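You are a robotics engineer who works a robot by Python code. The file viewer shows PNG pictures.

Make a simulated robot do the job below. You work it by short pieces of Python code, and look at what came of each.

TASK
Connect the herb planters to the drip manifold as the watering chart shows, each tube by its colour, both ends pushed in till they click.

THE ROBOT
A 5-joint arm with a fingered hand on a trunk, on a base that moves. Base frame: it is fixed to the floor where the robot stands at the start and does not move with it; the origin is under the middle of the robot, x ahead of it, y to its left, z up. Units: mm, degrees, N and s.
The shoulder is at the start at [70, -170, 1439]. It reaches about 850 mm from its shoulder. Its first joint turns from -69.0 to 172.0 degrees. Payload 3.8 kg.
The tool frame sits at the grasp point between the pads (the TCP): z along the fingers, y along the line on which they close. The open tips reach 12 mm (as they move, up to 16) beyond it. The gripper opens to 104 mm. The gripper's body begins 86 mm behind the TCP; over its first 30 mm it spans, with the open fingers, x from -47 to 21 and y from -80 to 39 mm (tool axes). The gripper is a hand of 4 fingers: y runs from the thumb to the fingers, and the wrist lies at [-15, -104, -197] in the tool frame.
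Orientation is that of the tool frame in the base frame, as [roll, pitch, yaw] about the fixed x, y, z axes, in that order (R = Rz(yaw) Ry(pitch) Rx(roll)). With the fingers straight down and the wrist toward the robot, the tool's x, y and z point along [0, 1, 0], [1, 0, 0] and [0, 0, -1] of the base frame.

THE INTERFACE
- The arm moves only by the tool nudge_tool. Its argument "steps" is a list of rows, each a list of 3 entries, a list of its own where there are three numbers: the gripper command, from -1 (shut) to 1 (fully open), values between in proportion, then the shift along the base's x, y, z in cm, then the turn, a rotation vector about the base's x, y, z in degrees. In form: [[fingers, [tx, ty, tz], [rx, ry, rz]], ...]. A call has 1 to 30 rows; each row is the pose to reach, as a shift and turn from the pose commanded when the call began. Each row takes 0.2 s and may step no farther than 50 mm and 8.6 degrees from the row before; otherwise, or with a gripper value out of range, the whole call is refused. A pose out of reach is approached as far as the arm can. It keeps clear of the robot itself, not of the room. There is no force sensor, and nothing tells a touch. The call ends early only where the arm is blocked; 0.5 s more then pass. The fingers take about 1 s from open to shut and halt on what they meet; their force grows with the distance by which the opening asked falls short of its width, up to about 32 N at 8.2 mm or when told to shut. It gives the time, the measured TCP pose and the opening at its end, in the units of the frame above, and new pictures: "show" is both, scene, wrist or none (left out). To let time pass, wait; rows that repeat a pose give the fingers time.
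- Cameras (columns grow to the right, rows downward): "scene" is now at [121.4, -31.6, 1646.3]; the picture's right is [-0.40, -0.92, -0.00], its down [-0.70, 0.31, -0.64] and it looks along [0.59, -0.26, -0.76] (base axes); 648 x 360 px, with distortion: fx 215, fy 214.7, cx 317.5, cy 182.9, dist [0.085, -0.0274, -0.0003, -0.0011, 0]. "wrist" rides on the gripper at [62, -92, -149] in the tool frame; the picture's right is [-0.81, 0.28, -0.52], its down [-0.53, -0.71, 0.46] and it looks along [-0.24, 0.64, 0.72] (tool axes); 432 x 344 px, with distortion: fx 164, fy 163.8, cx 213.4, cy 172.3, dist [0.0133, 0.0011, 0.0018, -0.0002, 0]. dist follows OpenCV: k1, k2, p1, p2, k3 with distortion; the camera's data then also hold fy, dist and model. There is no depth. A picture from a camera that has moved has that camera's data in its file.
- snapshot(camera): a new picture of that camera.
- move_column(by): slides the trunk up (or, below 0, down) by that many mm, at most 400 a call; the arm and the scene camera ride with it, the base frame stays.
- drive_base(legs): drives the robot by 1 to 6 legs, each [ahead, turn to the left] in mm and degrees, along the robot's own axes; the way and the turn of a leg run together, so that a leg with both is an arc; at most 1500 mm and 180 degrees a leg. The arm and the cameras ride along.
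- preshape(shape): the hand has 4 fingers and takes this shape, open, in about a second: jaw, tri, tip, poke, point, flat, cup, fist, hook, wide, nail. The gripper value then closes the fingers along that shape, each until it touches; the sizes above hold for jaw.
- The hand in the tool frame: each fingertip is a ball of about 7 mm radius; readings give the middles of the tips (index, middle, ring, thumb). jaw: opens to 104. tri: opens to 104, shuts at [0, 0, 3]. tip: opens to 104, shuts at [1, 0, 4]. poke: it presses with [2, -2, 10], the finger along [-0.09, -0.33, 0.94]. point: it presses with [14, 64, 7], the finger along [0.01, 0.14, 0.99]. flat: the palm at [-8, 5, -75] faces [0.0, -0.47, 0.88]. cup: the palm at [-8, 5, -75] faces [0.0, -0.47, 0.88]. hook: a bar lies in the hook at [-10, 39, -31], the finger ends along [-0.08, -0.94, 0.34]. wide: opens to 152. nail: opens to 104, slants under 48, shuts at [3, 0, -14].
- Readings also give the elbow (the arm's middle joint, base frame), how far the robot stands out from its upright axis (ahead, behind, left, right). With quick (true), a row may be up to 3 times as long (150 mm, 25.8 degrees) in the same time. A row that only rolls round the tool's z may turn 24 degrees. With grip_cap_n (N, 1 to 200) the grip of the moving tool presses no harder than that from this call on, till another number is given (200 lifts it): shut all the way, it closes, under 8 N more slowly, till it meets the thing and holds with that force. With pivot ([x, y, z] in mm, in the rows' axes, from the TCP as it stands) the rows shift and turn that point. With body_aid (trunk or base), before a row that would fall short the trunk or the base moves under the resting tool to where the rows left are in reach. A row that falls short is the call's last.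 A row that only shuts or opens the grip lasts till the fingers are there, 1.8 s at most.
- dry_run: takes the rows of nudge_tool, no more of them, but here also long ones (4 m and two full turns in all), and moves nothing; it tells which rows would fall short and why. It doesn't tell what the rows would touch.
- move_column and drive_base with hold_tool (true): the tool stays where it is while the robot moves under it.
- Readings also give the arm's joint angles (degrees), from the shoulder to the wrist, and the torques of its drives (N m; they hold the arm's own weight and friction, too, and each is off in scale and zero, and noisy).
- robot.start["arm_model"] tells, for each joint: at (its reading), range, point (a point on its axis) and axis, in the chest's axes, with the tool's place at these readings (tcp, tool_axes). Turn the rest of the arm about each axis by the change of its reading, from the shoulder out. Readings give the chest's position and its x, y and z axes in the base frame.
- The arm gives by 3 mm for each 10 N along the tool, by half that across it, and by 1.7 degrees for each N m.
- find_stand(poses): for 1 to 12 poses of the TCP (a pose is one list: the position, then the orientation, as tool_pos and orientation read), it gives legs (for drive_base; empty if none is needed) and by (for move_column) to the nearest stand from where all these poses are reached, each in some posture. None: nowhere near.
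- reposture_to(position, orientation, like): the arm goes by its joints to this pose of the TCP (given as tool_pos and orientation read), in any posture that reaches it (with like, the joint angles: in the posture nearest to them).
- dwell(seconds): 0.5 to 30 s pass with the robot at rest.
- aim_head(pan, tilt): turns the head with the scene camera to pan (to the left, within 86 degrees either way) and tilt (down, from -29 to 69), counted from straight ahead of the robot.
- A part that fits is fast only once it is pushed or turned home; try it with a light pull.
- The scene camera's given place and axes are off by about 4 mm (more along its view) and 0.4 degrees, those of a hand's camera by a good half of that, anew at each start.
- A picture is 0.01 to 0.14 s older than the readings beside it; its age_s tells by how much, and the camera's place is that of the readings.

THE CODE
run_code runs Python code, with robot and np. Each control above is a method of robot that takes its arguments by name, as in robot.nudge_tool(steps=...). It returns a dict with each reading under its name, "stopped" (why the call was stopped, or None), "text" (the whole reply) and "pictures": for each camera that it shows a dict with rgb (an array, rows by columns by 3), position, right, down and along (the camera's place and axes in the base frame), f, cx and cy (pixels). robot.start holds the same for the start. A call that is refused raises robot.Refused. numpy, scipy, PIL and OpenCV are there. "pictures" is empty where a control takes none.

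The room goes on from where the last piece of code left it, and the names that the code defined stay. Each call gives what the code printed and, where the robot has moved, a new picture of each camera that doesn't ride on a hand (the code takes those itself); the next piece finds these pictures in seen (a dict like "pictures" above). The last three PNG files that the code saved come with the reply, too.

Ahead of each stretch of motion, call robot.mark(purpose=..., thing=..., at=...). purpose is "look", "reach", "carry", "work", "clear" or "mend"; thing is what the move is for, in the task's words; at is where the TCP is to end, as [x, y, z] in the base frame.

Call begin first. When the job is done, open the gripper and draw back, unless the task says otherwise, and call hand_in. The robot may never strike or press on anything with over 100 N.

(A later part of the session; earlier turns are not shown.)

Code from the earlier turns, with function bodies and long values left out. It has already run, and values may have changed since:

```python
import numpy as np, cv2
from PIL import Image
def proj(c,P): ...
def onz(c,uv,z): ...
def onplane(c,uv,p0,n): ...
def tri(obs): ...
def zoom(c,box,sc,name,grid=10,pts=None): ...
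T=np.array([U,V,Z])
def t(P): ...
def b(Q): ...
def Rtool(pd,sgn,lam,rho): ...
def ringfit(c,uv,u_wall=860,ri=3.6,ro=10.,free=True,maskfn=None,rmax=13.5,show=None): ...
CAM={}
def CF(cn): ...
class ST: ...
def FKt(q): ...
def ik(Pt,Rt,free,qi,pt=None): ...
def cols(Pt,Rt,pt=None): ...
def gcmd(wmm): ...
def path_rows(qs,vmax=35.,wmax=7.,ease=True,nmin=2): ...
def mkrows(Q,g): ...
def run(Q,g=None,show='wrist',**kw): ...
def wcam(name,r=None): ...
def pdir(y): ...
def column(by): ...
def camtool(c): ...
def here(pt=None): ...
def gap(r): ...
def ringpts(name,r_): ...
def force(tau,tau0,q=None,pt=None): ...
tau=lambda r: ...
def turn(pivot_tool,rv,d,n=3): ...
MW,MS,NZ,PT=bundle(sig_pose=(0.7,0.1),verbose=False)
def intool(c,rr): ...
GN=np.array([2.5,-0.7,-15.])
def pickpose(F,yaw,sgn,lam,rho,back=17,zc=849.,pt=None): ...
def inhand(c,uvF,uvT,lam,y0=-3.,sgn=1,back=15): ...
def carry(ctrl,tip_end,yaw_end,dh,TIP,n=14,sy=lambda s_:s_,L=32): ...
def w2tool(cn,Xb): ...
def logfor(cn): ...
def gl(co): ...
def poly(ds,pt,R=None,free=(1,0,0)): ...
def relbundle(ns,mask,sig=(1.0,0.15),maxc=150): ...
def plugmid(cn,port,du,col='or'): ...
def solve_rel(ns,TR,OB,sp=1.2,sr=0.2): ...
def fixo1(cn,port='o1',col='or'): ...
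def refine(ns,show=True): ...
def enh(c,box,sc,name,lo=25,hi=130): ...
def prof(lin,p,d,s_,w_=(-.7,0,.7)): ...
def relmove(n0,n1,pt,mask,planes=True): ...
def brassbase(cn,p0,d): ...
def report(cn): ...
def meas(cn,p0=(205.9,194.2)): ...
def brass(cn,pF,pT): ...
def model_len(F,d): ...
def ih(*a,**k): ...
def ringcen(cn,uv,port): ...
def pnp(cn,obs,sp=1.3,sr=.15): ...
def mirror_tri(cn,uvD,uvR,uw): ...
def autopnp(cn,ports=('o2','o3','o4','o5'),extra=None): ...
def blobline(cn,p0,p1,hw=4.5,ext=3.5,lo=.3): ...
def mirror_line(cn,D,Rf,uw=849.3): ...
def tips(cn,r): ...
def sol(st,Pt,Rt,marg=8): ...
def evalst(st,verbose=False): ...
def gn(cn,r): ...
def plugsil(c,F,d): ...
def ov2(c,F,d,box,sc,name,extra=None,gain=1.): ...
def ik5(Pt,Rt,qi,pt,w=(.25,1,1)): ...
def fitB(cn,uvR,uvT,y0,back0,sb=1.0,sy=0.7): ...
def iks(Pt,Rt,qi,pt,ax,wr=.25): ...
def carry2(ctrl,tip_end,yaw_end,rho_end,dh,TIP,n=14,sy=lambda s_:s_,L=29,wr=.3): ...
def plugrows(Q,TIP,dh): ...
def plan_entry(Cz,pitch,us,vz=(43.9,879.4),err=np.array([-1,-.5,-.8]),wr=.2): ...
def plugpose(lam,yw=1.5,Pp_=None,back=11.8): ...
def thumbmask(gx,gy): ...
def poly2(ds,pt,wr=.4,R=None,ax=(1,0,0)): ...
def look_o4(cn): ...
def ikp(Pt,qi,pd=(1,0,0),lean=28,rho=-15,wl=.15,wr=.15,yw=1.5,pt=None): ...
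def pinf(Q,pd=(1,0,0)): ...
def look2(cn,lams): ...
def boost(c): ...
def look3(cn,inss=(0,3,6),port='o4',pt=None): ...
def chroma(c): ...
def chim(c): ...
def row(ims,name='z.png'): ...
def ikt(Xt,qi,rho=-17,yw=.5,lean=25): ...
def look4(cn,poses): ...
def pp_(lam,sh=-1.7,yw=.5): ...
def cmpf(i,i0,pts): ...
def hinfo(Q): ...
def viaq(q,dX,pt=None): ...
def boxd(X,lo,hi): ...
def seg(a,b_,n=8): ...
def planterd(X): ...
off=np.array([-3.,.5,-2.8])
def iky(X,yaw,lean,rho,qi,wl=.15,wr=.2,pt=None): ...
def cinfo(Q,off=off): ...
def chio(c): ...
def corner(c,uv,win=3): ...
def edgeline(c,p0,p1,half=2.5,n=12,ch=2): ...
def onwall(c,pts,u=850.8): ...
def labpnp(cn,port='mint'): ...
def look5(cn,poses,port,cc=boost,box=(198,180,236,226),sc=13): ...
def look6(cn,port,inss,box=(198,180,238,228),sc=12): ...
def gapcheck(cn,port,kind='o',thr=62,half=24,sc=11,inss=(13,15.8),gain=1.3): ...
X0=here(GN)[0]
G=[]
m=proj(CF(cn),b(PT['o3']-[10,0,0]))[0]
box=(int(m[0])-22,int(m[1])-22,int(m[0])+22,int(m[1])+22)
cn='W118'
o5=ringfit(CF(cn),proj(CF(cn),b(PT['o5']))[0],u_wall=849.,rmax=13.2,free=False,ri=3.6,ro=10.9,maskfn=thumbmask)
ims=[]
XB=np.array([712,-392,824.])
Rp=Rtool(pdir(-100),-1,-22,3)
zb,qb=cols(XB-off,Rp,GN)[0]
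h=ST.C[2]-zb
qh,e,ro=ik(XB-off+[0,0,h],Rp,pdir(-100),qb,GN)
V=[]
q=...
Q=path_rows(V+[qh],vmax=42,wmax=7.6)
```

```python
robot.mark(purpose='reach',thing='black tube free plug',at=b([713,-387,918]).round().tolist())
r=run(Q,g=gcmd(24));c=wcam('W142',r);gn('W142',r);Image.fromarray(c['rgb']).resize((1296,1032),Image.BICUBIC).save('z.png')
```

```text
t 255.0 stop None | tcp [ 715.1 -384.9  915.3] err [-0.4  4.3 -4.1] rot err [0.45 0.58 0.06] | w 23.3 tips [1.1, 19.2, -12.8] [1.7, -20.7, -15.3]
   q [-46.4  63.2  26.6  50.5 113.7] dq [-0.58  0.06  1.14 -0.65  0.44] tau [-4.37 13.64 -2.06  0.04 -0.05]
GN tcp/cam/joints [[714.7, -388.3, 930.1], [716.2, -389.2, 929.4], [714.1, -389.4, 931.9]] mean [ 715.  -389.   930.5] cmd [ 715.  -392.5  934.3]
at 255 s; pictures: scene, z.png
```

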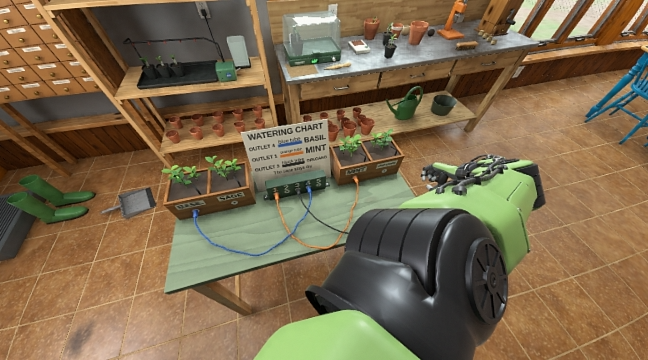

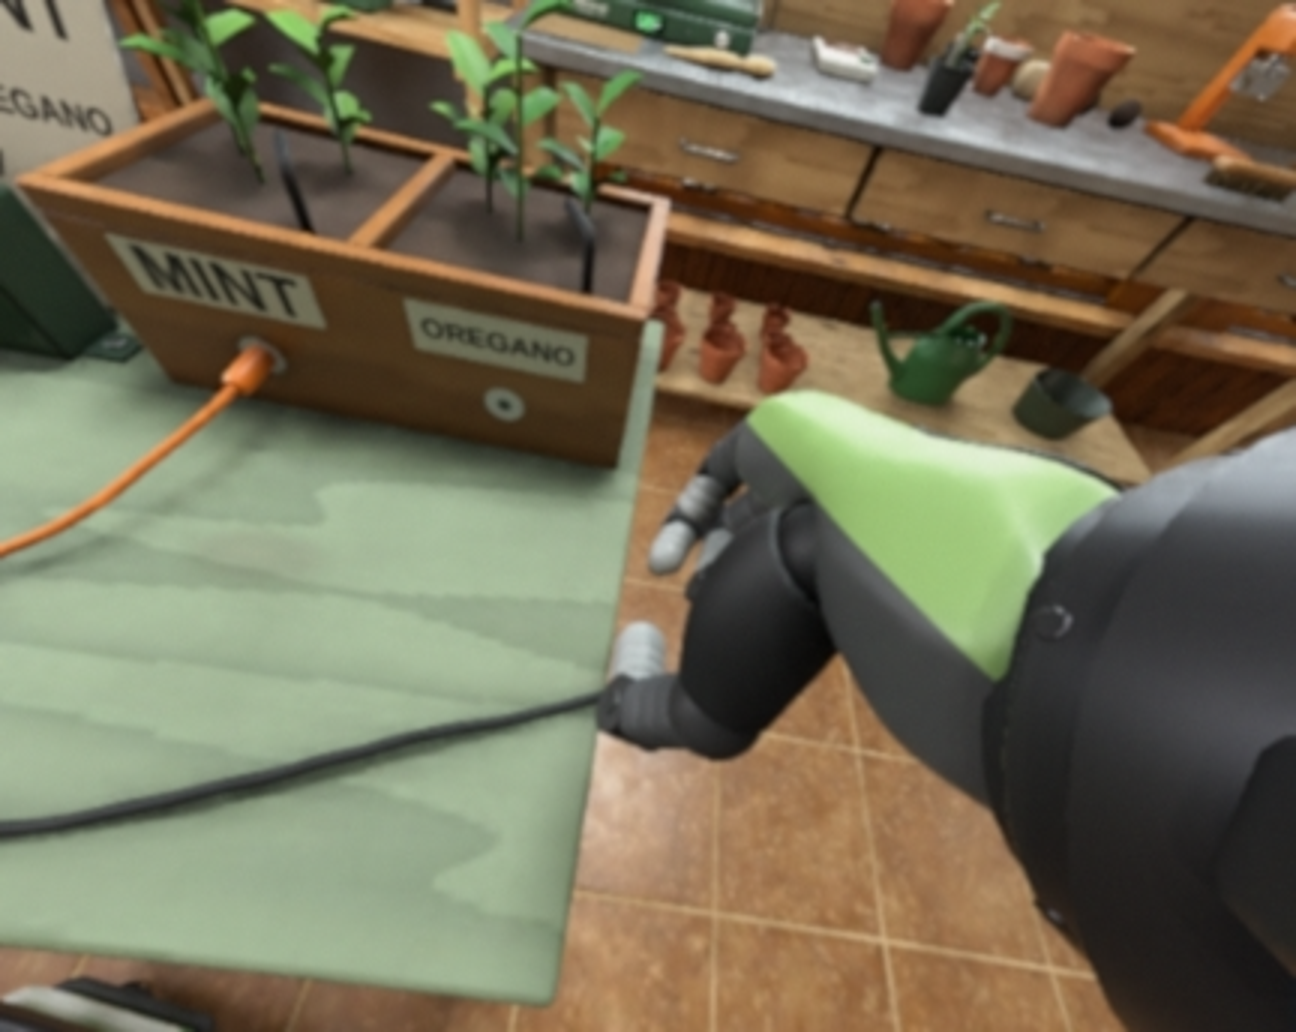

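```python
cn='W142';NZ.pop(cn,None);autopnp(cn,ports=('oreg',));c=CF(cn)
for uv in ((198.5,233.3),(180,237.7),(140,245.5),(100,258),(50,270),(1,276.5)): print(uv,t(onz(c,np.array(uv),843)).round(1))
for uv in ((202.5,220),(195,270),(184,333)): print('edge',t(onz(c,np.array(uv),840)).round(1))
c9=CF('W119');print(t(onz(c9,np.array([170,337.]),843)).round(1),t(onz(c9,np.array([163,343.]),843)).round(1))
print(proj(c,np.array([b([712,-388,z]) for z in (838,810,794,760)])).round(1))
zoom(boost(c),(180,205,235,262),14,'z.png',grid=5)
s=robot.snapshot(camera='scene')['pictures']['scene'];CAM['S142']=s;print(proj(CF('S142'),b([712,-388,825])));zoom(s,(380,160,460,230),10,'z2.png')
```

```text
W142 [-0.32  0.31 -0.02 -0.02 -0.02 -0.01] res px [-0.02  0.02] [ 635.1 -370.4 1081.7]
(198.5, 233.3) [ 703.2 -378.5  843. ]
(180, 237.7) [ 693.4 -354.6  843. ]
(140, 245.5) [ 676.4 -307.   843. ]
(100, 258) [ 656.7 -267.5  843. ]
(50, 270) [ 639.2 -223.3  843. ]
(1, 276.5) [ 628.9 -182.6  843. ]
edge [ 724.1 -381.1  840. ]
edge [ 659.3 -382.   840. ]
edge [ 602.7 -381.1  840. ]
[ 705.2 -378.3  843. ] [ 701.3 -371.2  843. ]
[[205.7 229.2]
 [203.6 234.6]
 [202.6 237.2]
 [200.7 242.1]]
[[415.83122889 197.99512587]]
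at 255 s; pictures: z.png, z2.png
```

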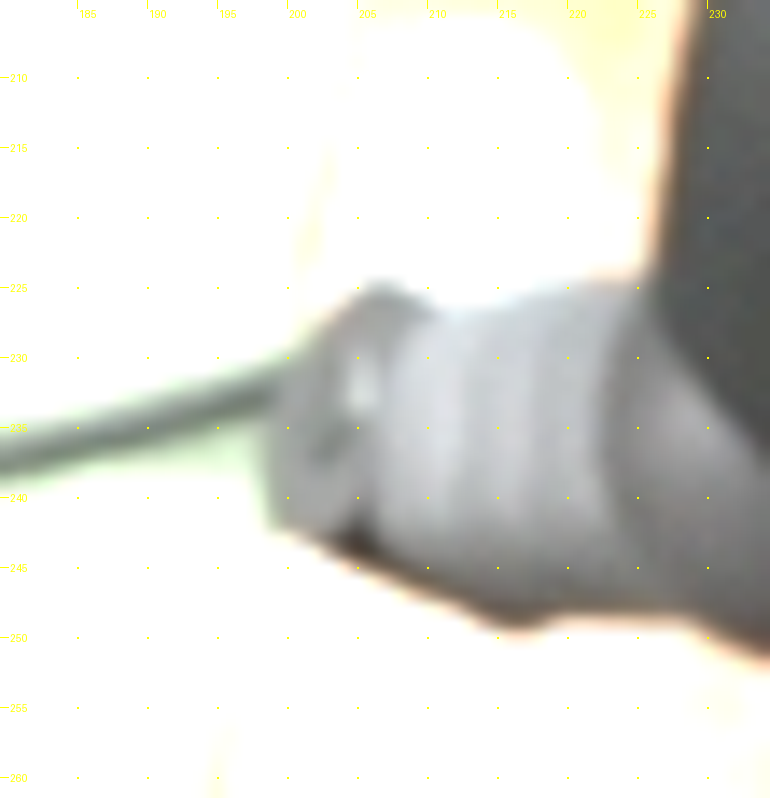

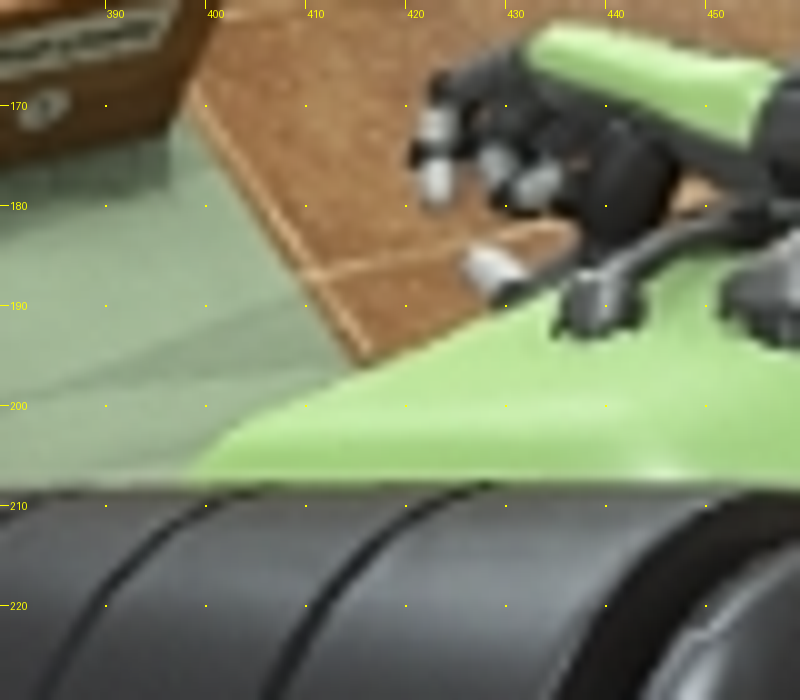

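```python
offb=gn('W142',ST.r)-here(GN)[0];print(offb)
X0=here(GN)[0];Xt=np.array([707.5,-392,930.5])-offb
qh,e,ro=ik(Xt,Rtool(pdir(-97),-1,-22,3),pdir(-97),ST.q,GN);print(e,ro);cinfo([qh],offb)
qh=iky(Xt,-97,-22,3,ST.q,wl=.15,wr=.25);cinfo([qh],offb)
Q=path_rows([qh],vmax=10,wmax=4,ease=False)
r=run(Q,g=gcmd(40));c=wcam('W143',r);autopnp('W143',ports=('oreg',));gn('W143',r)
r=column(-78);c=wcam('W144');autopnp('W144',ports=('oreg',));gn('W144',r)
zoom(c,(180,165,250,245),11,'z.png',grid=5)
```

```text
GN tcp/cam/joints [[714.7, -388.3, 930.1], [715.9, -388.9, 929.2], [714.1, -389.4, 931.9]] mean [ 714.9 -388.9  930.4] cmd [ 715.  -392.5  934.3]
[-0.11034085  3.63628662 -3.90709815]
4.000000024000756e-06 4.215413809969239
[ 708. -392.  930.] yaw -97 lean -22 rho -1 clear idx/kn/palm 91 112 120 cam [ 614. -375. 1076.] q [-41.  61.  19.  57. 107.]
[ 707. -392.  931.] yaw -97 lean -20 rho 3 clear idx/kn/palm 90 111 114 cam [ 624. -372. 1081.] q [-47.  63.  25.  52. 110.]
t 255.9 stop None | tcp [ 706.7 -390.   916.8] err [-1.3  2.8 -2.6] rot err [0.13 0.77 0.38] | w 40.9 tips [2.6, 26.9, -14.7] [2.8, -27.5, -15.4]
   q [-47.4  63.3  26.4  51.6 110.2] dq [-0.89  0.22  1.34 -0.7   0.35] tau [-4.14 13.23 -2.11  0.03 -0.02]
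W143 [ 0.17 -0.32 -0.04  0.02  0.01  0.01] res px [ 0.01 -0.02] [ 625.2 -373.9 1083.4]
GN tcp/cam/joints [[706.5, -392.9, 931.8], [706.7, -393.2, 931.3], [706.4, -392.9, 932.5]] mean [ 706.5 -393.   931.9] cmd [ 707.6 -395.6  934.4]
t 257.3 stop None | tcp [ 706.8 -390.4  840.3] err [-1.2  2.4 -1.1] rot err [0.13 0.77 0.38] | w 40.9 tips [2.6, 26.9, -14.7] [2.8, -27.5, -15.4]
   q [-47.4  63.3  26.4  51.6 110.2] dq [-0.89  0.22  1.34 -0.7   0.35] tau [-4.17 12.32 -2.08  0.07 -0.05]
   chest [244.5, 48.7, 1305.9] [ 245.2   48.2 1304.5]
W144 [-0.37 -0.18 -0.19  0.02 -0.02 -0.01] res px [-0.02 -0.01] [ 624.8 -373.4 1006.3]
GN tcp/cam/joints [[706.7, -393.3, 855.3], [706.4, -392.6, 854.3], [706.4, -392.9, 854.5]] mean [ 706.5 -392.9  854.7] cmd [ 707.6 -395.6  856.4]
at 257 s; pictures: scene, z.png
```

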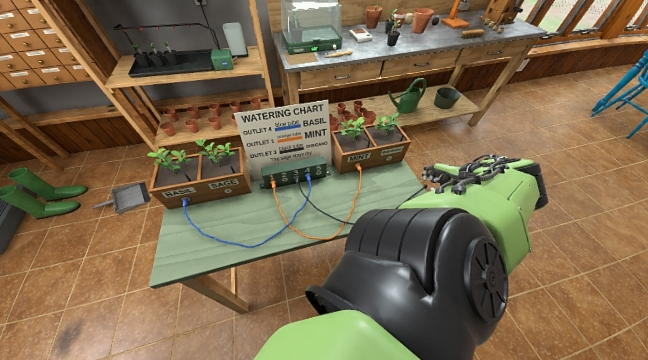

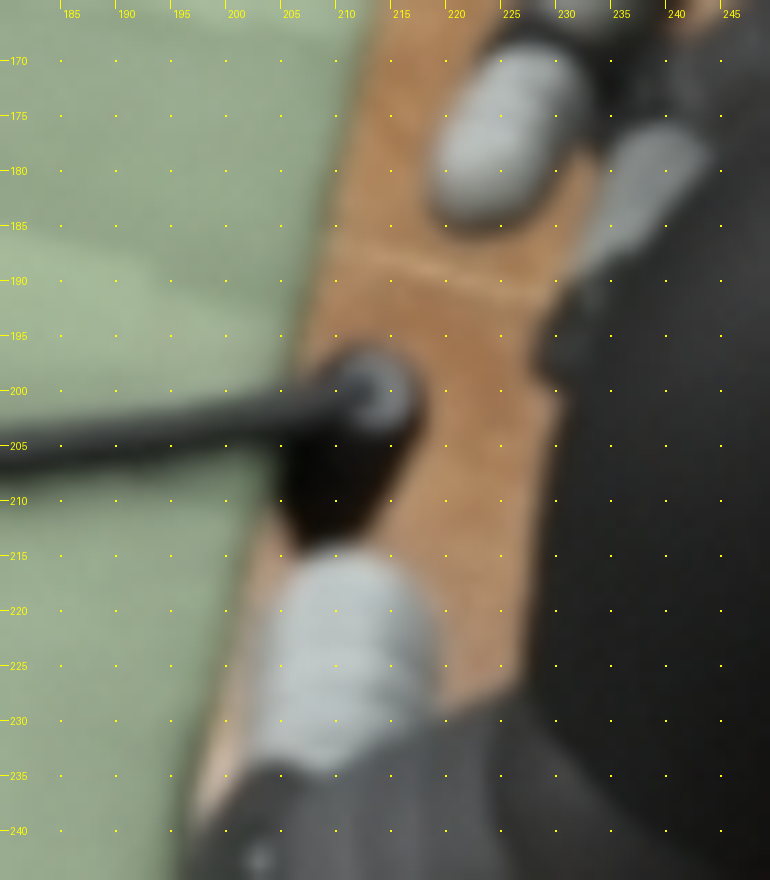

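```python
c=CF('W144')
for z in (846,843,840,837,834): print(z,t(onz(c,np.array([212.7,200.3]),z)).round(1))
print('tube',[t(onz(c,np.array(uv),843)).round(1) for uv in ((181,205.6),(195,203.8),(204,202.3))],'edge',[t(onz(c,np.array(uv),840)).round(1) for uv in ((212.7,168),(207,196),(200,225))])
X,res=tri([(CF('W119'),np.array([178.3,330])),(c,np.array([212.7,200.3]))]) if False else (None,None)
o=tri([(CF('W119'),np.array([178.3,330])),(c,np.array([212.7,200.3]))]);print(o, t(o[0]) if isinstance(o,tuple) else t(o))
ims=[]
for z,tv in ((843,0),(839,0),(835,0)):
    Rr=t(onz(c,np.array([212.7,200.3]),z));d=np.array([0,tv,-1.]);d/=np.linalg.norm(d)
    ov2(c,b(Rr+28*d),T.T@d,(195,188,228,225),14,'z.png',gain=1.5);ims.append(Image.open('z.png').copy())
row(ims)
```

```text
846 [ 708. -389.  846.]
843 [ 709.6 -389.3  843. ]
840 [ 711.1 -389.6  840. ]
837 [ 712.7 -389.9  837. ]
834 [ 714.2 -390.2  834. ]
tube [array([ 694.6, -357.8,  843. ]), array([ 700.4, -371.4,  843. ]), array([ 704.7, -380.4,  843. ])] edge [array([ 756.1, -381.3,  840. ]), array([ 714.6, -382.2,  840. ]), array([ 680.7, -381.8,  840. ])]
(array([ 520.34972573, -620.065508  ,  841.37431442]), [array([ 0.69, -0.37]), array([-0.71,  0.13])]) [ 710.04483349 -388.69191619  841.37431442]
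at 257 s; pictures: z.png
```

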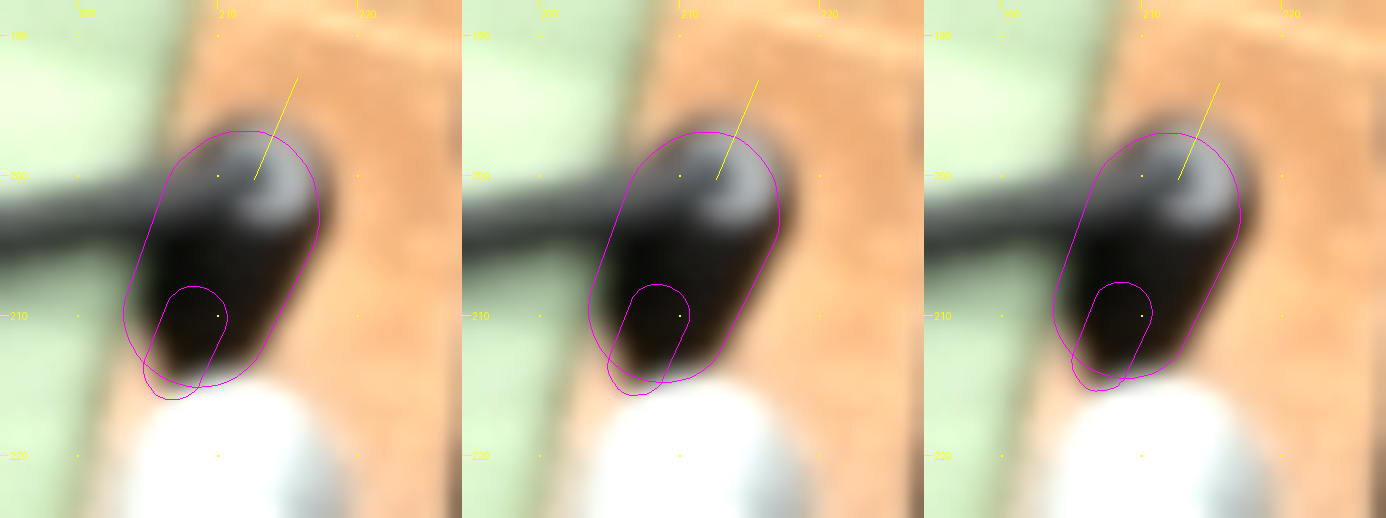

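```python
c=camtool(CAM['W122'])
for uv,z in (((199.3,238),-22),((199.3,238),-30),((204.5,218),-16),((216,186),-13),((225,165),-27)): print(uv,onplane(c,np.array(uv,float),np.array([0,0,z*1.]),np.array([0,0,1.])).round(1))
def tabled(X): return boxd(X,[602,-381.7,812],[1000,700,840])
def fing(o):  # sphere centres and radii at half gap o
    return np.array([[2.5,o,-14,7.5],[3,o+11,-21,8],[4,o+22,-28,9],[4,o+35,-42,9],[2.5,-o,-15,7.5],[2.5,-o-9,-19,8],[3,-o-20,-25,11],[3,-o-30,-35,11],[5,-55,-55,16]],float)
GB=np.array([709.5,-390.5,830.5])
for yw_,lam,rho in ((-97,-20,3),(-92,-20,3),(-92,-20,8),(-90,-15,3),(-94,-24,5),(-92,-25,8),(-90,-20,10)):
    Rp=Rtool(pdir(yw_),-1,lam,rho);P=GB-Rp@GN;cs=cols(GB-offb,Rp,GN);o=[]
    for hg in (18,11.5):
        f_=fing(hg);o.append((tabled(P+f_[:,:3]@Rp.T)-f_[:,3]).round(0).tolist())
    print(yw_,lam,rho,o[0],o[1][0],o[1][4],[(float(z_),q_.round(0).tolist()) for z_,q_ in cs])
```

```text
(199.3, 238) [ 10.3 -47.2 -22. ]
(199.3, 238) [ 13.6 -50.1 -30. ]
(204.5, 218) [  9.4 -26.8 -16. ]
(216, 186) [  7.8  14.5 -13. ]
(225, 165) [ 11.4  35.7 -27. ]
-97 -20 3 [3.0, 6.0, 8.0, 18.0, -1.0, -1.0, -3.0, 4.0, 19.0] 2.0 -0.0 [(1282.6, [-47.0, 64.0, 26.0, 52.0, 110.0])]
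-92 -20 3 [2.0, 3.0, 4.0, 14.0, 1.0, 1.0, -0.0, 7.0, 21.0] 1.0 1.0 [(1263.3, [-48.0, 65.0, 24.0, 57.0, 108.0])]
-92 -20 8 [2.0, 3.0, 4.0, 12.0, 1.0, 1.0, 1.0, 10.0, 25.0] 1.0 1.0 [(1249.2, [-54.0, 69.0, 27.0, 57.0, 114.0])]
-90 -15 3 [1.0, 2.0, 2.0, 11.0, 1.0, 2.0, 0.0, 7.0, 21.0] 1.0 1.0 [(1280.6, [-50.0, 65.0, 29.0, 50.0, 104.0])]
-94 -24 5 [2.0, 5.0, 7.0, 16.0, 0.0, 1.0, -1.0, 8.0, 22.0] 2.0 1.0 [(1245.0, [-49.0, 66.0, 22.0, 62.0, 114.0])]
-92 -25 8 [2.0, 4.0, 5.0, 13.0, 1.0, 2.0, 1.0, 11.0, 25.0] 1.0 1.0 [(1221.8, [-52.0, 69.0, 21.0, 66.0, 117.0])]
-90 -20 10 [1.0, 2.0, 3.0, 9.0, 1.0, 2.0, 2.0, 12.0, 27.0] 1.0 1.0 [(1235.7, [-56.0, 71.0, 27.0, 59.0, 115.0])]
at 257 s; pictures: none, as the robot has not moved
```

```python
offb=gn('W144',ST.r)-here(GN)[0]
GB=np.array([709.5,-391.2,830.]);Rp=Rtool(pdir(-91),-1,-18,5);zb,qb=cols(GB-offb,Rp,GN)[0];h=ST.C[2]-zb;print(zb,h)
qh,e,ro=ik(GB-offb+[0,0,h],Rp,pdir(-91),qb,GN);cinfo([qh],offb)
Q=path_rows([qh],vmax=12,wmax=4,ease=False)
r=run(Q,g=gcmd(24));c=wcam('W145',r);autopnp('W145',ports=('oreg',));G_=gn('W145',r)
zoom(c,(180,165,250,245),11,'z.png',grid=5);TF=tau(r)
```

```text
GN tcp/cam/joints [[706.7, -393.3, 855.3], [706.4, -392.6, 854.3], [706.4, -392.9, 854.5]] mean [ 706.5 -392.9  854.7] cmd [ 707.6 -395.6  856.4]
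1261.0 43.5
[ 710. -391.  874.] yaw -91 lean -18 rho 5 clear idx/kn/palm 87 109 97 cam [ 631. -375. 1027.] q [-51.  67.  27.  54. 109.]
t 258.3 stop None | tcp [ 709.1 -387.9  856.4] err [-1.   3.7 -3.8] rot err [0.3  0.66 0.12] | w 27.4 tips [2.0, 20.7, -13.6] [2.1, -21.5, -14.8]
   q [-51.9  66.9  28.6  53.5 109.2] dq [-0.54  0.12  1.2  -0.75  0.41] tau [-3.350e+00  1.238e+01 -2.470e+00  1.000e-02  1.000e-02]
W145 [-0.36  0.07 -0.03 -0.   -0.02 -0.01] res px [-0.02  0.  ] [ 633.2 -375.  1026.4]
GN tcp/cam/joints [[709.8, -390.3, 871.4], [710.2, -390.5, 871.5], [710.1, -390.4, 872.5]] mean [ 710.  -390.4  871.8] cmd [ 710.6 -393.9  875.2]
at 258 s; pictures: scene, z.png
```

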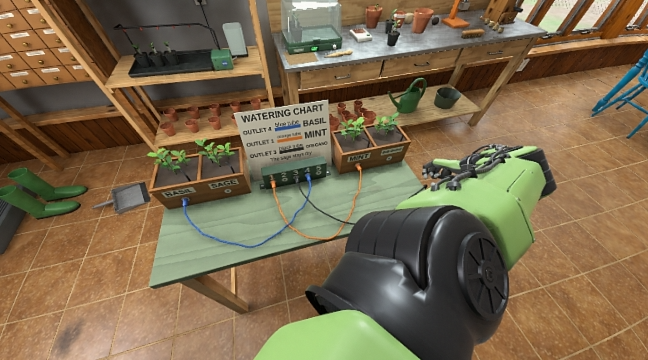

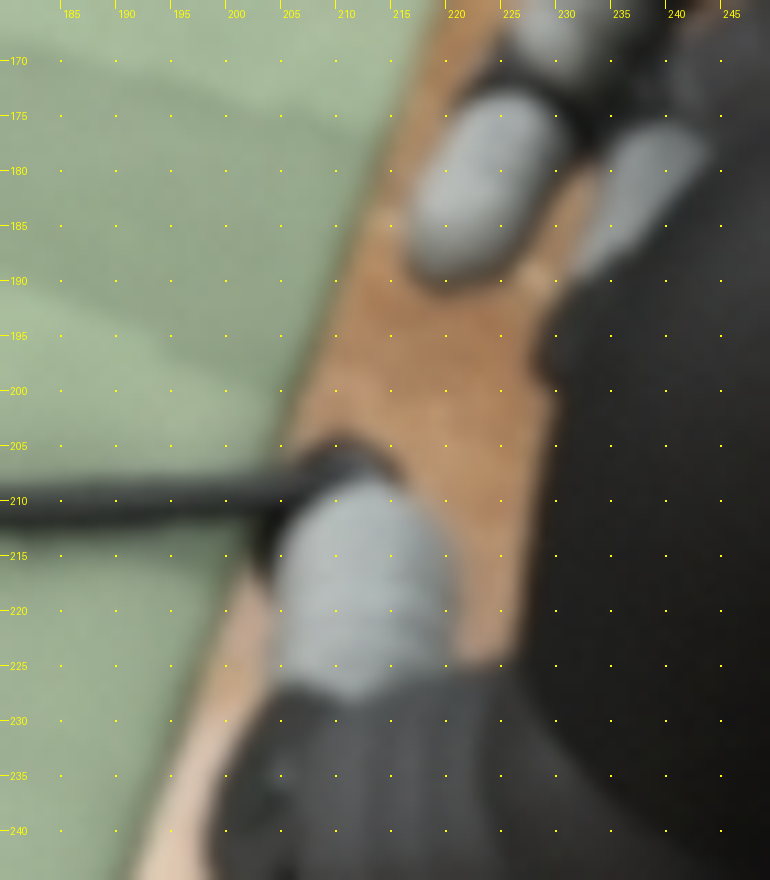

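```python
r=column(-42);c=wcam('W146');autopnp('W146',ports=('oreg',));G_=gn('W146',r);force(tau(r),TF,pt=GN)
ov2(CF('W146'),b([709.5,-389.3,814.5]),T.T@np.array([0,0,-1.]),(185,165,250,235),12,'z.png',gain=1.3)
```

```text
t 259.5 stop None | tcp [ 708.7 -388.8  816.4] err [-1.3  2.9 -1.8] rot err [ 0.2   0.67 -0.08] | w 24.3 tips [1.7, 18.2, -13.9] [1.7, -20.1, -15.1]
   q [-51.8  66.7  28.8  53.1 109.1] dq [-0.44 -0.08  1.4  -1.15  0.31] tau [-3.070e+00  1.139e+01 -2.250e+00  1.000e-02 -3.000e-02]
   chest [245.1, 48.2, 1266.6] [ 245.2   48.2 1262.5]
W146 [-1.05  0.31  0.03 -0.02 -0.05 -0.04] res px [-0.05  0.01] [ 632.7 -374.   984.2]
GN tcp/cam/joints [[709.5, -391.1, 831.4], [710.1, -389.9, 829.7], [709.5, -390.2, 828.5]] mean [ 709.7 -390.4  829.9] cmd [ 710.6 -393.9  833.2]
F on hand [ 0.5 -0.3  1.9] +- [0.8 0.4 1.1] resid [ 0.39 -0.11 -0.13  0.   -0.01]
at 259 s; pictures: scene, z.png
```

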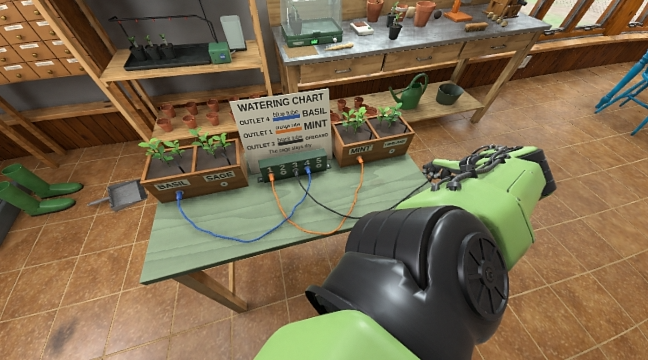

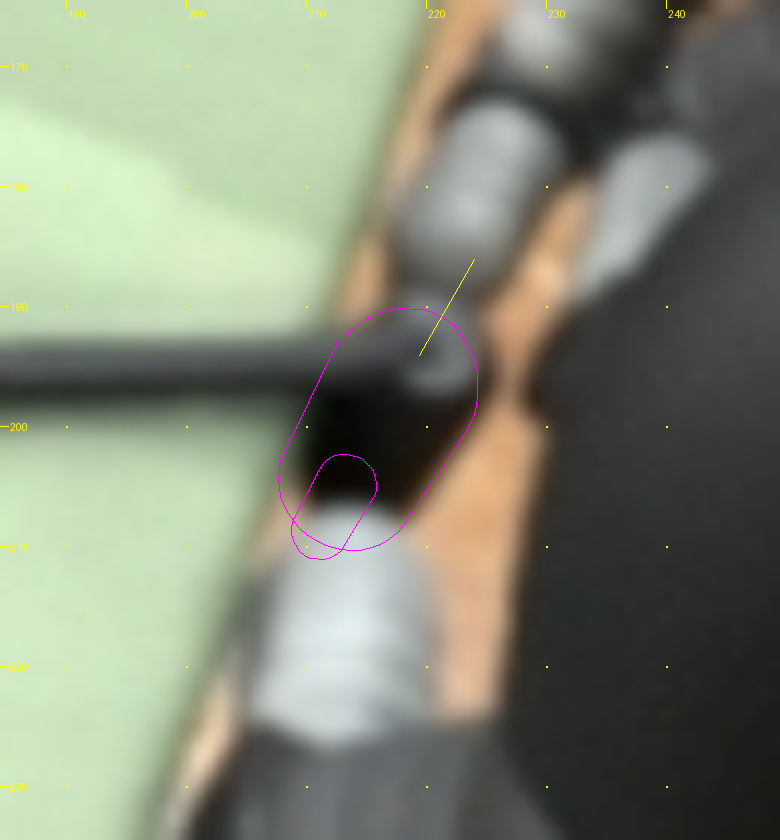

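```python
r=run([ST.q],g=-1,grip_cap_n=7);c=wcam('W147',r);autopnp('W147',ports=('oreg',));G_=gn('W147',r);print('gap',gap(r));force(tau(r),TF,pt=GN)
ov2(CF('W147'),b([709.5,-389.8,814.5]),T.T@np.array([0,0,-1.]),(195,170,240,225),15,'z.png',gain=1.3)
Fk=w2tool('W147',b([709.5,-389.8,814.5]));dk=w2tool('W147',b([709.5,-389.8,813.5]))-Fk;print(Fk.round(1),dk.round(2))
```

```text
t 261.0 stop None | tcp [ 708.7 -388.9  815.9] err [-1.4  2.7 -2.3] rot err [ 0.2   0.67 -0.08] | w 9.4 tips [5.6, 11.1, -13.0] [2.4, -12.8, -16.2]
   q [-51.8  66.7  28.9  53.  109. ] dq [-0.44 -0.08  1.5  -1.25  0.21] tau [-3.36 11.98 -2.71  0.15  0.02]
W147 [-1.07  0.34  0.05 -0.02 -0.05 -0.04] res px [-0.05  0.02] [ 632.6 -374.1  983.8]
GN tcp/cam/joints [[709.4, -391.3, 830.9], [710.1, -390.1, 829.2], [709.6, -389.9, 828.2]] mean [ 709.7 -390.4  829.4] cmd [ 710.6 -393.9  833.2]
gap 23.9
F on hand [ 1.1 -0.1 -0.9] +- [0.8 0.4 1.1] resid [ 0.34 -0.16 -0.12  0.    0.01]
[-1.9  0.1 -1. ] [-0.31  0.09  0.95]
at 261 s; pictures: scene, z.png
```

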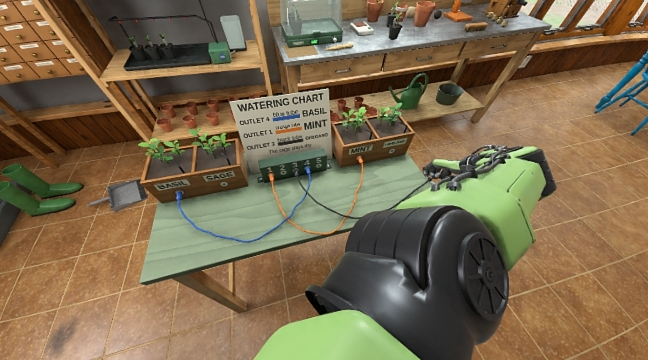

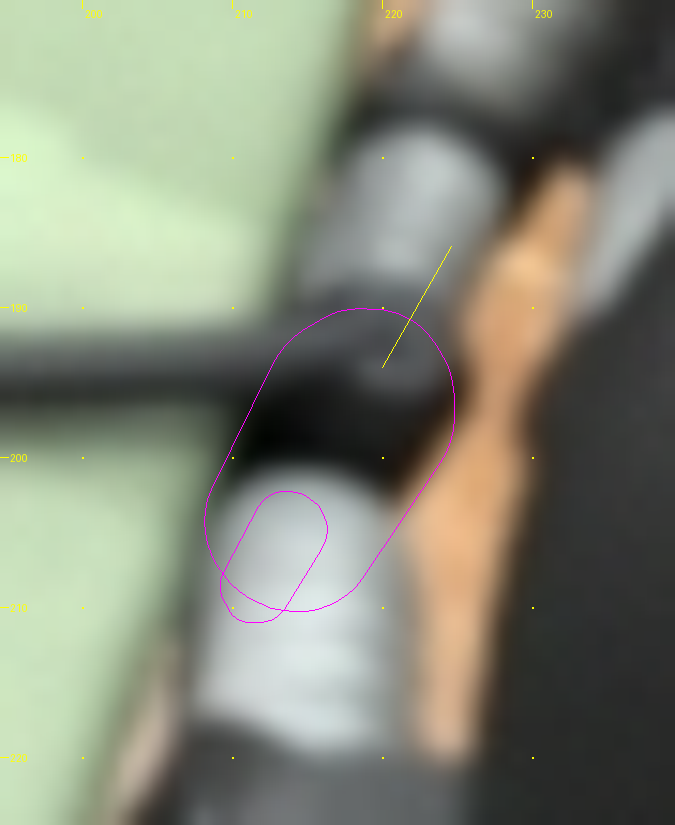

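```python
TIPk=Fk+15.8*dk;offo=np.array([-2.2,2.8,-3.2])
for nm,X in (('down',[806,-295.4,848.5]),('down',[812,-295.4,848.5]),('mouth',[821,-295.4,881.5]),('catch',[830,-295.4,881.5])):
    for lam in (34,40):
        print(nm,X[0],lam,[(rho,[(float(z_),q_.round(0).tolist()) for z_,q_ in cols(np.array(X)-offo,Rtool([1,0,0],-1,lam,rho),GN)]) for rho in (0,5,-5)])
```

```text
down 806 34 [(0, [(1241.4, [-46.0, 75.0, 37.0, 66.0, 16.0])]), (5, [(1260.0, [-49.0, 76.0, 42.0, 58.0, 13.0])]), (-5, [(1219.4, [-43.0, 75.0, 32.0, 74.0, 18.0])])]
down 806 40 [(0, [(1257.2, [-42.0, 71.0, 36.0, 65.0, 9.0])]), (5, [(1274.2, [-44.0, 72.0, 41.0, 57.0, 6.0])]), (-5, [(1237.3, [-39.0, 71.0, 31.0, 72.0, 12.0])])]
down 812 34 [(0, [(1233.8, [-46.0, 76.0, 36.0, 66.0, 16.0])]), (5, [(1253.1, [-48.0, 77.0, 41.0, 59.0, 14.0])]), (-5, [(1211.1, [-43.0, 76.0, 31.0, 74.0, 19.0])])]
down 812 40 [(0, [(1250.1, [-42.0, 72.0, 36.0, 65.0, 10.0])]), (5, [(1267.6, [-44.0, 72.0, 40.0, 58.0, 7.0])]), (-5, [(1229.8, [-39.0, 72.0, 31.0, 72.0, 13.0])])]
mouth 821 34 [(0, [(1254.9, [-45.0, 78.0, 35.0, 67.0, 18.0])]), (5, [(1275.2, [-48.0, 78.0, 40.0, 60.0, 16.0])]), (-5, [(1230.8, [-42.0, 77.0, 30.0, 75.0, 21.0])])]
mouth 821 40 [(0, [(1272.0, [-41.0, 73.0, 35.0, 66.0, 11.0])]), (5, [(1290.2, [-44.0, 74.0, 40.0, 58.0, 8.0])]), (-5, [(1250.8, [-38.0, 73.0, 30.0, 73.0, 14.0])])]
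catch 830 34 [(0, [(1242.0, [-45.0, 79.0, 34.0, 68.0, 19.0])]), (5, [(1263.6, [-48.0, 79.0, 39.0, 61.0, 17.0])]), (-5, [(1216.3, [-42.0, 79.0, 29.0, 76.0, 22.0])])]
catch 830 40 [(0, [(1260.2, [-41.0, 75.0, 34.0, 66.0, 12.0])]), (5, [(1279.3, [-44.0, 75.0, 39.0, 59.0, 10.0])]), (-5, [(1237.9, [-38.0, 75.0, 29.0, 74.0, 16.0])])]
at 261 s; pictures: none, as the robot has not moved
```

```python
Cs=ST.C.copy();zd,qd=cols(np.array([808,-295.4,848.5])-offo,Rtool([1,0,0],-1,36.5,0),GN)[0];print(zd,qd)
CH=zd+31;ST.C=np.array([Cs[0],Cs[1],CH]);print(CH-Cs[2]);q=ST.q;V=[]
for X,yaw,lean,rho,o in (((709.5,-391.5,866),-92,-20,6,offb),((711,-386,882),-89,-20,8,offb),((728,-352,886),-62,-14,6,offb),((762,-312,884),-27,6,3,offo),((790,-298,881),-7,25,1,offo)):
    q=iky(np.array(X)-o,yaw,lean,rho,q,wl=.06,wr=.3);V.append(q)
Q=path_rows(V+[qd],vmax=26,wmax=7.3);cinfo(Q,offo)
print([ (lambda P,R:(P+R@TIPk+offo).round(0).tolist())(*FKt(q)) for q in Q]);ST.C=Cs.copy()
```

```text
1245.9 [-44.2  73.9  36.4  65.4  13.1]
14.400000000000091
[ 707. -395.  852.] yaw -92 lean -19 rho 5 clear idx/kn/palm 92 113 102 cam [ 629. -380. 1007.] q [-51.  67.  26.  56. 111.]
[ 709. -389.  867.] yaw -91 lean -23 rho 6 clear idx/kn/palm 88 109 98 cam [ 634. -383. 1024.] q [-51.  68.  24.  61. 113.]
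[ 714. -385.  886.] yaw -87 lean -22 rho 8 clear idx/kn/palm 79 99 86 cam [ 644. -383. 1045.] q [-55.  71.  25.  64. 113.]
[ 718. -377.  888.] yaw -80 lean -19 rho 8 clear idx/kn/palm 72 90 78 cam [ 647. -377. 1047.] q [-56.  73.  26.  64. 108.]
[ 720. -369.  887.] yaw -74 lean -17 rho 8 clear idx/kn/palm 71 80 76 cam [ 647. -372. 1044.] q [-57.  74.  28.  64. 103.]
[ 723. -360.  885.] yaw -68 lean -15 rho 7 clear idx/kn/palm 70 71 67 cam [ 646. -368. 1041.] q [-58.  75.  30.  64.  97.]
[ 728. -351.  885.] yaw -61 lean -13 rho 6 clear idx/kn/palm 68 62 50 cam [ 647. -364. 1038.] q [-59.  76.  32.  64.  91.]
[ 734. -342.  885.] yaw -55 lean -11 rho 5 clear idx/kn/palm 65 54 37 cam [ 651. -360. 1036.] q [-59.  77.  34.  64.  86.]
[ 742. -333.  885.] yaw -49 lean -8 rho 4 clear idx/kn/palm 61 47 31 cam [ 655. -357. 1034.] q [-59.  79.  35.  64.  80.]
[ 749. -324.  886.] yaw -43 lean -6 rho 4 clear idx/kn/palm 59 41 26 cam [ 659. -354. 1031.] q [-59.  80.  37.  64.  74.]
[ 756. -317.  886.] yaw -36 lean -3 rho 3 clear idx/kn/palm 58 36 23 cam [ 663. -353. 1028.] q [-60.  81.  38.  64.  69.]
[ 760. -312.  885.] yaw -30 lean 0 rho 3 clear idx/kn/palm 59 35 22 cam [ 665. -355. 1024.] q [-60.  82.  39.  63.  62.]
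[ 763. -312.  883.] yaw -25 lean 4 rho 3 clear idx/kn/palm 62 37 25 cam [ 665. -361. 1018.] q [-60.  82.  39.  63.  55.]
[ 768. -310.  882.] yaw -19 lean 8 rho 2 clear idx/kn/palm 63 37 28 cam [ 666. -366. 1011.] q [-59.  81.  40.  63.  49.]
[ 776. -306.  881.] yaw -14 lean 13 rho 2 clear idx/kn/palm 62 34 30 cam [ 668. -370. 1002.] q [-57.  81.  40.  63.  42.]
[ 784. -301.  881.] yaw -10 lean 18 rho 1 clear idx/kn/palm 56 30 31 cam [ 672. -373.  993.] q [-55.  80.  40.  63.  35.]
[ 793. -297.  881.] yaw -6 lean 23 rho 1 clear idx/kn/palm 48 26 34 cam [ 677. -376.  982.] q [-52.  79.  40.  63.  28.]
[ 801. -295.  881.] yaw -2 lean 29 rho 0 clear idx/kn/palm 40 24 38 cam [ 679. -382.  970.] q [-49.  77.  39.  64.  21.]
[ 806. -295.  880.] yaw -1 lean 34 rho 0 clear idx/kn/palm 36 23 41 cam [ 680. -386.  958.] q [-46.  75.  37.  65.  16.]
[ 808. -295.  879.] yaw 0 lean 36 rho 0 clear idx/kn/palm 34 22 43 cam [ 680. -387.  952.] q [-44.  74.  36.  65.  13.]
[[706.0, -394.0, 821.0], [708.0, -387.0, 837.0], [712.0, -383.0, 856.0], [716.0, -377.0, 858.0], [719.0, -370.0, 857.0], [722.0, -361.0, 855.0], [728.0, -353.0, 854.0], [736.0, -345.0, 855.0], [745.0, -336.0, 855.0], [754.0, -328.0, 856.0], [762.0, -321.0, 856.0], [769.0, -317.0, 856.0], [774.0, -316.0, 855.0], [781.0, -314.0, 855.0], [791.0, -309.0, 855.0], [802.0, -302.0, 856.0], [813.0, -296.0, 858.0], [823.0, -294.0, 860.0], [830.0, -293.0, 861.0], [832.0, -293.0, 862.0]]
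at 261 s; pictures: none, as the robot has not moved
```

```python
robot.mark(purpose='carry',thing='black tube free plug to the oregano planter',at=b([819,-295,838]).round().tolist())
r=column(CH-Cs[2]);print('gap',gap(r));assert gap(r)>20
r=run(Q,grip_cap_n=10);c=wcam('W148',r);print('gap',gap(r));gn('W148',r)
zoom(boost(CF('W148')),(180,160,255,240),10,'z2.png')
Image.fromarray(c['rgb']).resize((1296,1032),Image.BICUBIC).save('z.png')
```

```text
t 261.9 stop None | tcp [ 709.3 -389.   829.9] err [-0.8  2.6 -2.7] rot err [0.3  0.66 0.12] | w 8.6 tips [3.4, 10.6, -13.1] [2.4, -12.8, -16.2]
   q [-52.   66.9  28.6  53.7 109.3] dq [-0.64  0.12  1.2  -0.55  0.51] tau [-3.78e+00  1.24e+01 -2.81e+00  2.10e-01  1.00e-02]
   chest [245.1, 46.9, 1277.4] [ 245.2   48.2 1276.9]
gap 23.4
would fall short: row 15, 16, 17, 18 (row 15: the arm is stretched; short by 8.0 mm and 7.0 degrees; no clear posture reaches the last pose from here; with body_aid the robot looks for a place from which the rows are in reach)
fingertips at the last pose, as now bent (base frame): [[651.0, -557.0, 878.0], [630.0, -563.0, 921.0], [638.0, -569.0, 937.0], [641.0, -579.0, 881.0]]
Traceback (most recent call last):
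  File "code256", line 3, in <module>
    r=run(Q,grip_cap_n=10);c=wcam('W148',r);print('gap',gap(r));gn('W148',r)
  File "code18", line 27, in run
    if 'every row' not in d['text']: print(d['text']);raise RuntimeError('dry run')
                                                      ^^^^^^^^^^^^^^^^^^^^^^^^^^^^^
RuntimeError: dry run
at 262 s; pictures: scene
```

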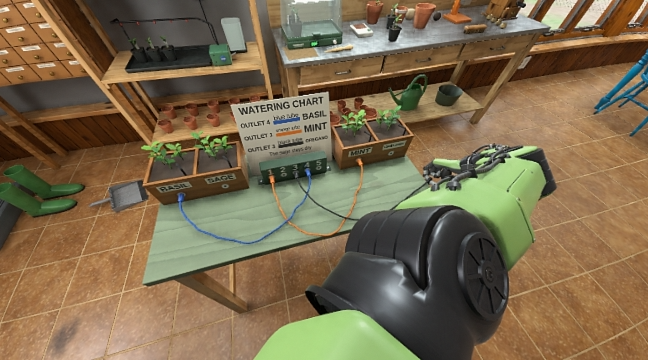

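```python
def probe(Qs):
    d=robot.dry_run(steps=mkrows(Qs,-1));return d['text'].split('\n')[0][:230]
for k in (13,14,15,16,17,18,19): print(k+1,Q[k].round(0),probe(Q[:k+1]))
print('direct',probe([qd]))
print(robot.start['arm_model'] if False else '')
for q4 in (50,55,58,60,62,64):
    q=qd.copy();q[3]=q4;print(q4,probe(Q[:12]+list(np.linspace(Q[11],q,8)[1:])))
```

```text
14 [-59.  81.  40.  63.  49.] every row is in reach
15 [-57.  81.  40.  63.  42.] would fall short: row 15 (row 15: the arm is stretched; short by 8.0 mm and 7.0 degrees; no clear posture reaches the last pose from here; with body_aid the robot looks for a place from which the rows are in reach)
16 [-55.  80.  40.  63.  35.] would fall short: row 15, 16 (row 15: the arm is stretched; short by 8.0 mm and 7.0 degrees; no clear posture reaches the last pose from here; with body_aid the robot looks for a place from which the rows are in reach)
17 [-52.  79.  40.  63.  28.] would fall short: row 15, 16, 17 (row 15: the arm is stretched; short by 8.0 mm and 7.0 degrees; no clear posture reaches the last pose from here; with body_aid the robot looks for a place from which the rows are in reach)
18 [-49.  77.  39.  64.  21.] would fall short: row 15, 16, 17, 18 (row 15: the arm is stretched; short by 8.0 mm and 7.0 degrees; no clear posture reaches the last pose from here; with body_aid the robot looks for a place from which the rows are in reach)
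19 [-46.  75.  37.  65.  16.] would fall short: row 15, 16, 17, 18 (row 15: the arm is stretched; short by 8.0 mm and 7.0 degrees; no clear posture reaches the last pose from here; with body_aid the robot looks for a place from which the rows are in reach)
20 [-44.  74.  36.  65.  13.] would fall short: row 15, 16, 17, 18 (row 15: the arm is stretched; short by 8.0 mm and 7.0 degrees; no clear posture reaches the last pose from here; with body_aid the robot looks for a place from which the rows are in reach)
direct would fall short: row 1 (row 1: the arm is stretched; short by 144.0 mm and 100.0 degrees; no clear posture reaches the last pose from here; with body_aid the robot looks for a place from which the rows are in reach)

50 would fall short: row 14, 15, 16, 17, 18 (row 14: the arm is stretched; short by 4.0 mm and 4.0 degrees; no clear posture reaches the last pose from here; with body_aid the robot looks for a place from which the rows are in reach)
55 would fall short: row 14, 15, 16, 17, 18 (row 14: the arm is stretched; short by 3.0 mm and 4.0 degrees; no clear posture reaches the last pose from here; with body_aid the robot looks for a place from which the rows are in reach)
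58 would fall short: row 14, 15, 16, 17, 18 (row 14: the arm is stretched; short by 3.0 mm and 3.0 degrees; no clear posture reaches the last pose from here; with body_aid the robot looks for a place from which the rows are in reach)
60 would fall short: row 14, 15, 16, 17, 18 (row 14: the arm is stretched; short by 3.0 mm and 3.0 degrees; no clear posture reaches the last pose from here; with body_aid the robot looks for a place from which the rows are in reach)
62 would fall short: row 14, 15, 16, 17, 18 (row 14: the arm is stretched; short by 3.0 mm and 3.0 degrees; no clear posture reaches the last pose from here; with body_aid the robot looks for a place from which the rows are in reach)
64 would fall short: row 14, 15, 16, 17, 18 (row 14: the arm is stretched; short by 3.0 mm and 3.0 degrees; no clear posture reaches the last pose from here; with body_aid the robot looks for a place from which the rows are in reach)
at 262 s; pictures: scene
```

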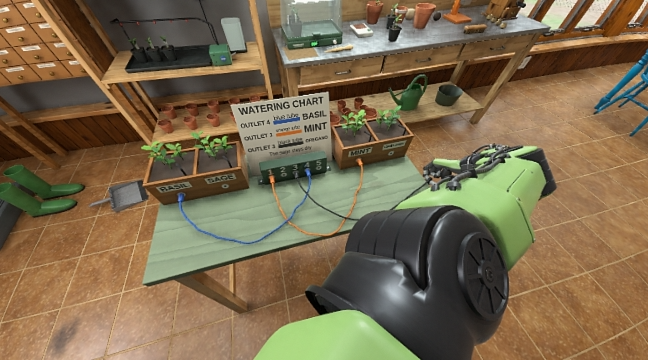

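```python
import re
def firstshort(Qs):
    d=robot.dry_run(steps=mkrows(Qs,-1))['text']
    m=re.search(r'would fall short: row (\d+)',d);return (int(m.group(1))-1,d.split('\n')[0][-190:-120]) if m else (None,'')
for q5 in (70,55,42,30,20,10,0,-10):
    a=np.array([-52,76,40,35,100.]);b_=np.array([-48,76,38,35,q5*1.])
    pre=list(np.linspace(ST.q,a,5)[1:])+list(np.linspace(a,b_,9)[1:]);q4s=np.arange(38,80,2.5)
    Qs=pre+[np.r_[b_[:3],x,q5] for x in q4s];i,tx=firstshort(Qs)
    print(q5,None if i is None else (i,Qs[i].round(0).tolist()),tx)
```

```text
70 None 
55 None 
42 None 
30 (13, [-48.0, 76.0, 38.0, 40.0, 30.0]) (row 14: the arm is stretched; short by 12.0 mm and 2.0 degrees; no cl
20 (12, [-48.0, 76.0, 38.0, 38.0, 20.0]) (row 13: the arm is stretched; short by 13.0 mm and 3.0 degrees; no cl
10 (12, [-48.0, 76.0, 38.0, 38.0, 10.0]) (row 13: the arm is stretched; short by 14.0 mm and 3.0 degrees; no cl
0 (9, [-49.0, 76.0, 38.0, 35.0, 25.0])  (row 10: the arm is stretched; short by 7.0 mm and 9.0 degrees; no cl
-10 (8, [-50.0, 76.0, 39.0, 35.0, 31.0]) 8 (row 9: the arm is stretched; short by 3.0 mm and 3.0 degrees; no cl
at 262 s; pictures: scene
```

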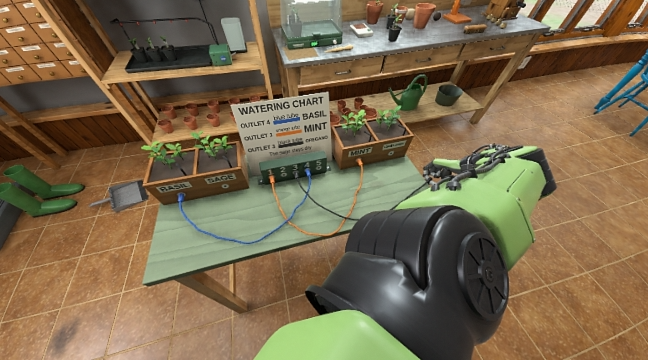

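```python
def shorts(Qs):
    d=robot.dry_run(steps=mkrows(Qs,-1))['text']
    m=re.search(r'would fall short: row ([\d, ]+)',d);return ([int(x)-1 for x in m.group(1).split(',') if x.strip()],d) if m else ([],d)
for q3 in (38,60):
  for q5 in (40,30,20,10):
    a=np.array([-52,76,q3,25,100.]);b_=np.array([-48,76,q3,25,q5*1.])
    pre=list(np.linspace(ST.q,a,6)[1:])+list(np.linspace(a,b_,11)[1:]);q4s=np.arange(29,75,4)
    Qs=pre+[np.r_[b_[:3],x,q5] for x in q4s];I,d=shorts(Qs)
    print(q3,q5,[(int(Qs[i][3]),int(Qs[i][4])) for i in I])
print(d)
```

```text
38 40 [(65, 40)]
38 30 [(49, 30), (65, 30), (69, 30)]
38 20 [(25, 20), (33, 20), (49, 20), (57, 20), (65, 20), (69, 20)]
38 10 [(45, 10), (65, 10)]
60 40 [(25, 100), (25, 94), (25, 88)]
60 30 [(25, 100), (25, 93), (25, 86)]
60 20 [(25, 100), (25, 92), (25, 84)]
60 10 [(25, 100), (25, 91)]
would fall short: row 5, 6 (row 5: the arm can't take that pose from this posture; short by 25.0 mm and 2.0 degrees; another posture of the arm reaches the last pose; with body_aid the robot looks for a place from which the rows are in reach)
fingertips at the last pose, as now bent (base frame): [[651.0, -378.0, 882.0], [637.0, -405.0, 919.0], [647.0, -412.0, 933.0], [651.0, -401.0, 877.0]]
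at 262 s; pictures: scene
```

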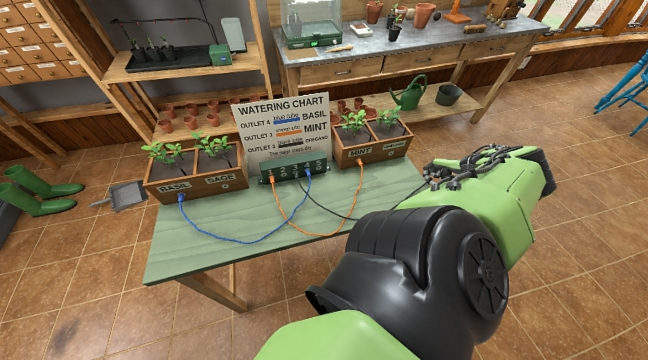

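```python
def rowsdz(Qs,dzs,g=-1):
    rows=mkrows(Qs,g)
    for rw,dz in zip(rows,dzs): rw[1][2]+=dz/10
    return rows
def shorts2(rows):
    d=robot.dry_run(steps=rows)['text']
    m=re.search(r'would fall short: row ([\d, ]+)',d);return [int(x) for x in m.group(1).split(',') if x.strip()] if m else []
for dz in (-16,-12,-8,-5,-2,0,2,5,8,12,16,20):
    print(dz,shorts2(rowsdz(Q,dz*np.clip((np.arange(len(Q))-4)/8,0,1))))
```

```text
-16 [10, 11, 12, 13, 14, 15, 16, 17, 18, 19, 20]
-12 [12, 13]
-8 []
-5 []
-2 []
0 [15, 16, 17, 18]
2 [14, 15, 16, 17, 18, 19, 20]
5 [12, 13, 14, 15, 16, 17, 18, 19, 20]
8 [10, 11, 12, 13, 14, 15, 16, 17, 18, 19, 20]
12 [9, 10, 11, 12, 13, 14, 15, 16, 17, 18, 19, 20]
16 [8, 9, 10, 11, 12, 13, 14, 15, 16, 17, 18, 19, 20]
20 [8, 9, 10, 11, 12, 13, 14, 15, 16, 17, 18, 19, 20]
at 262 s; pictures: scene
```

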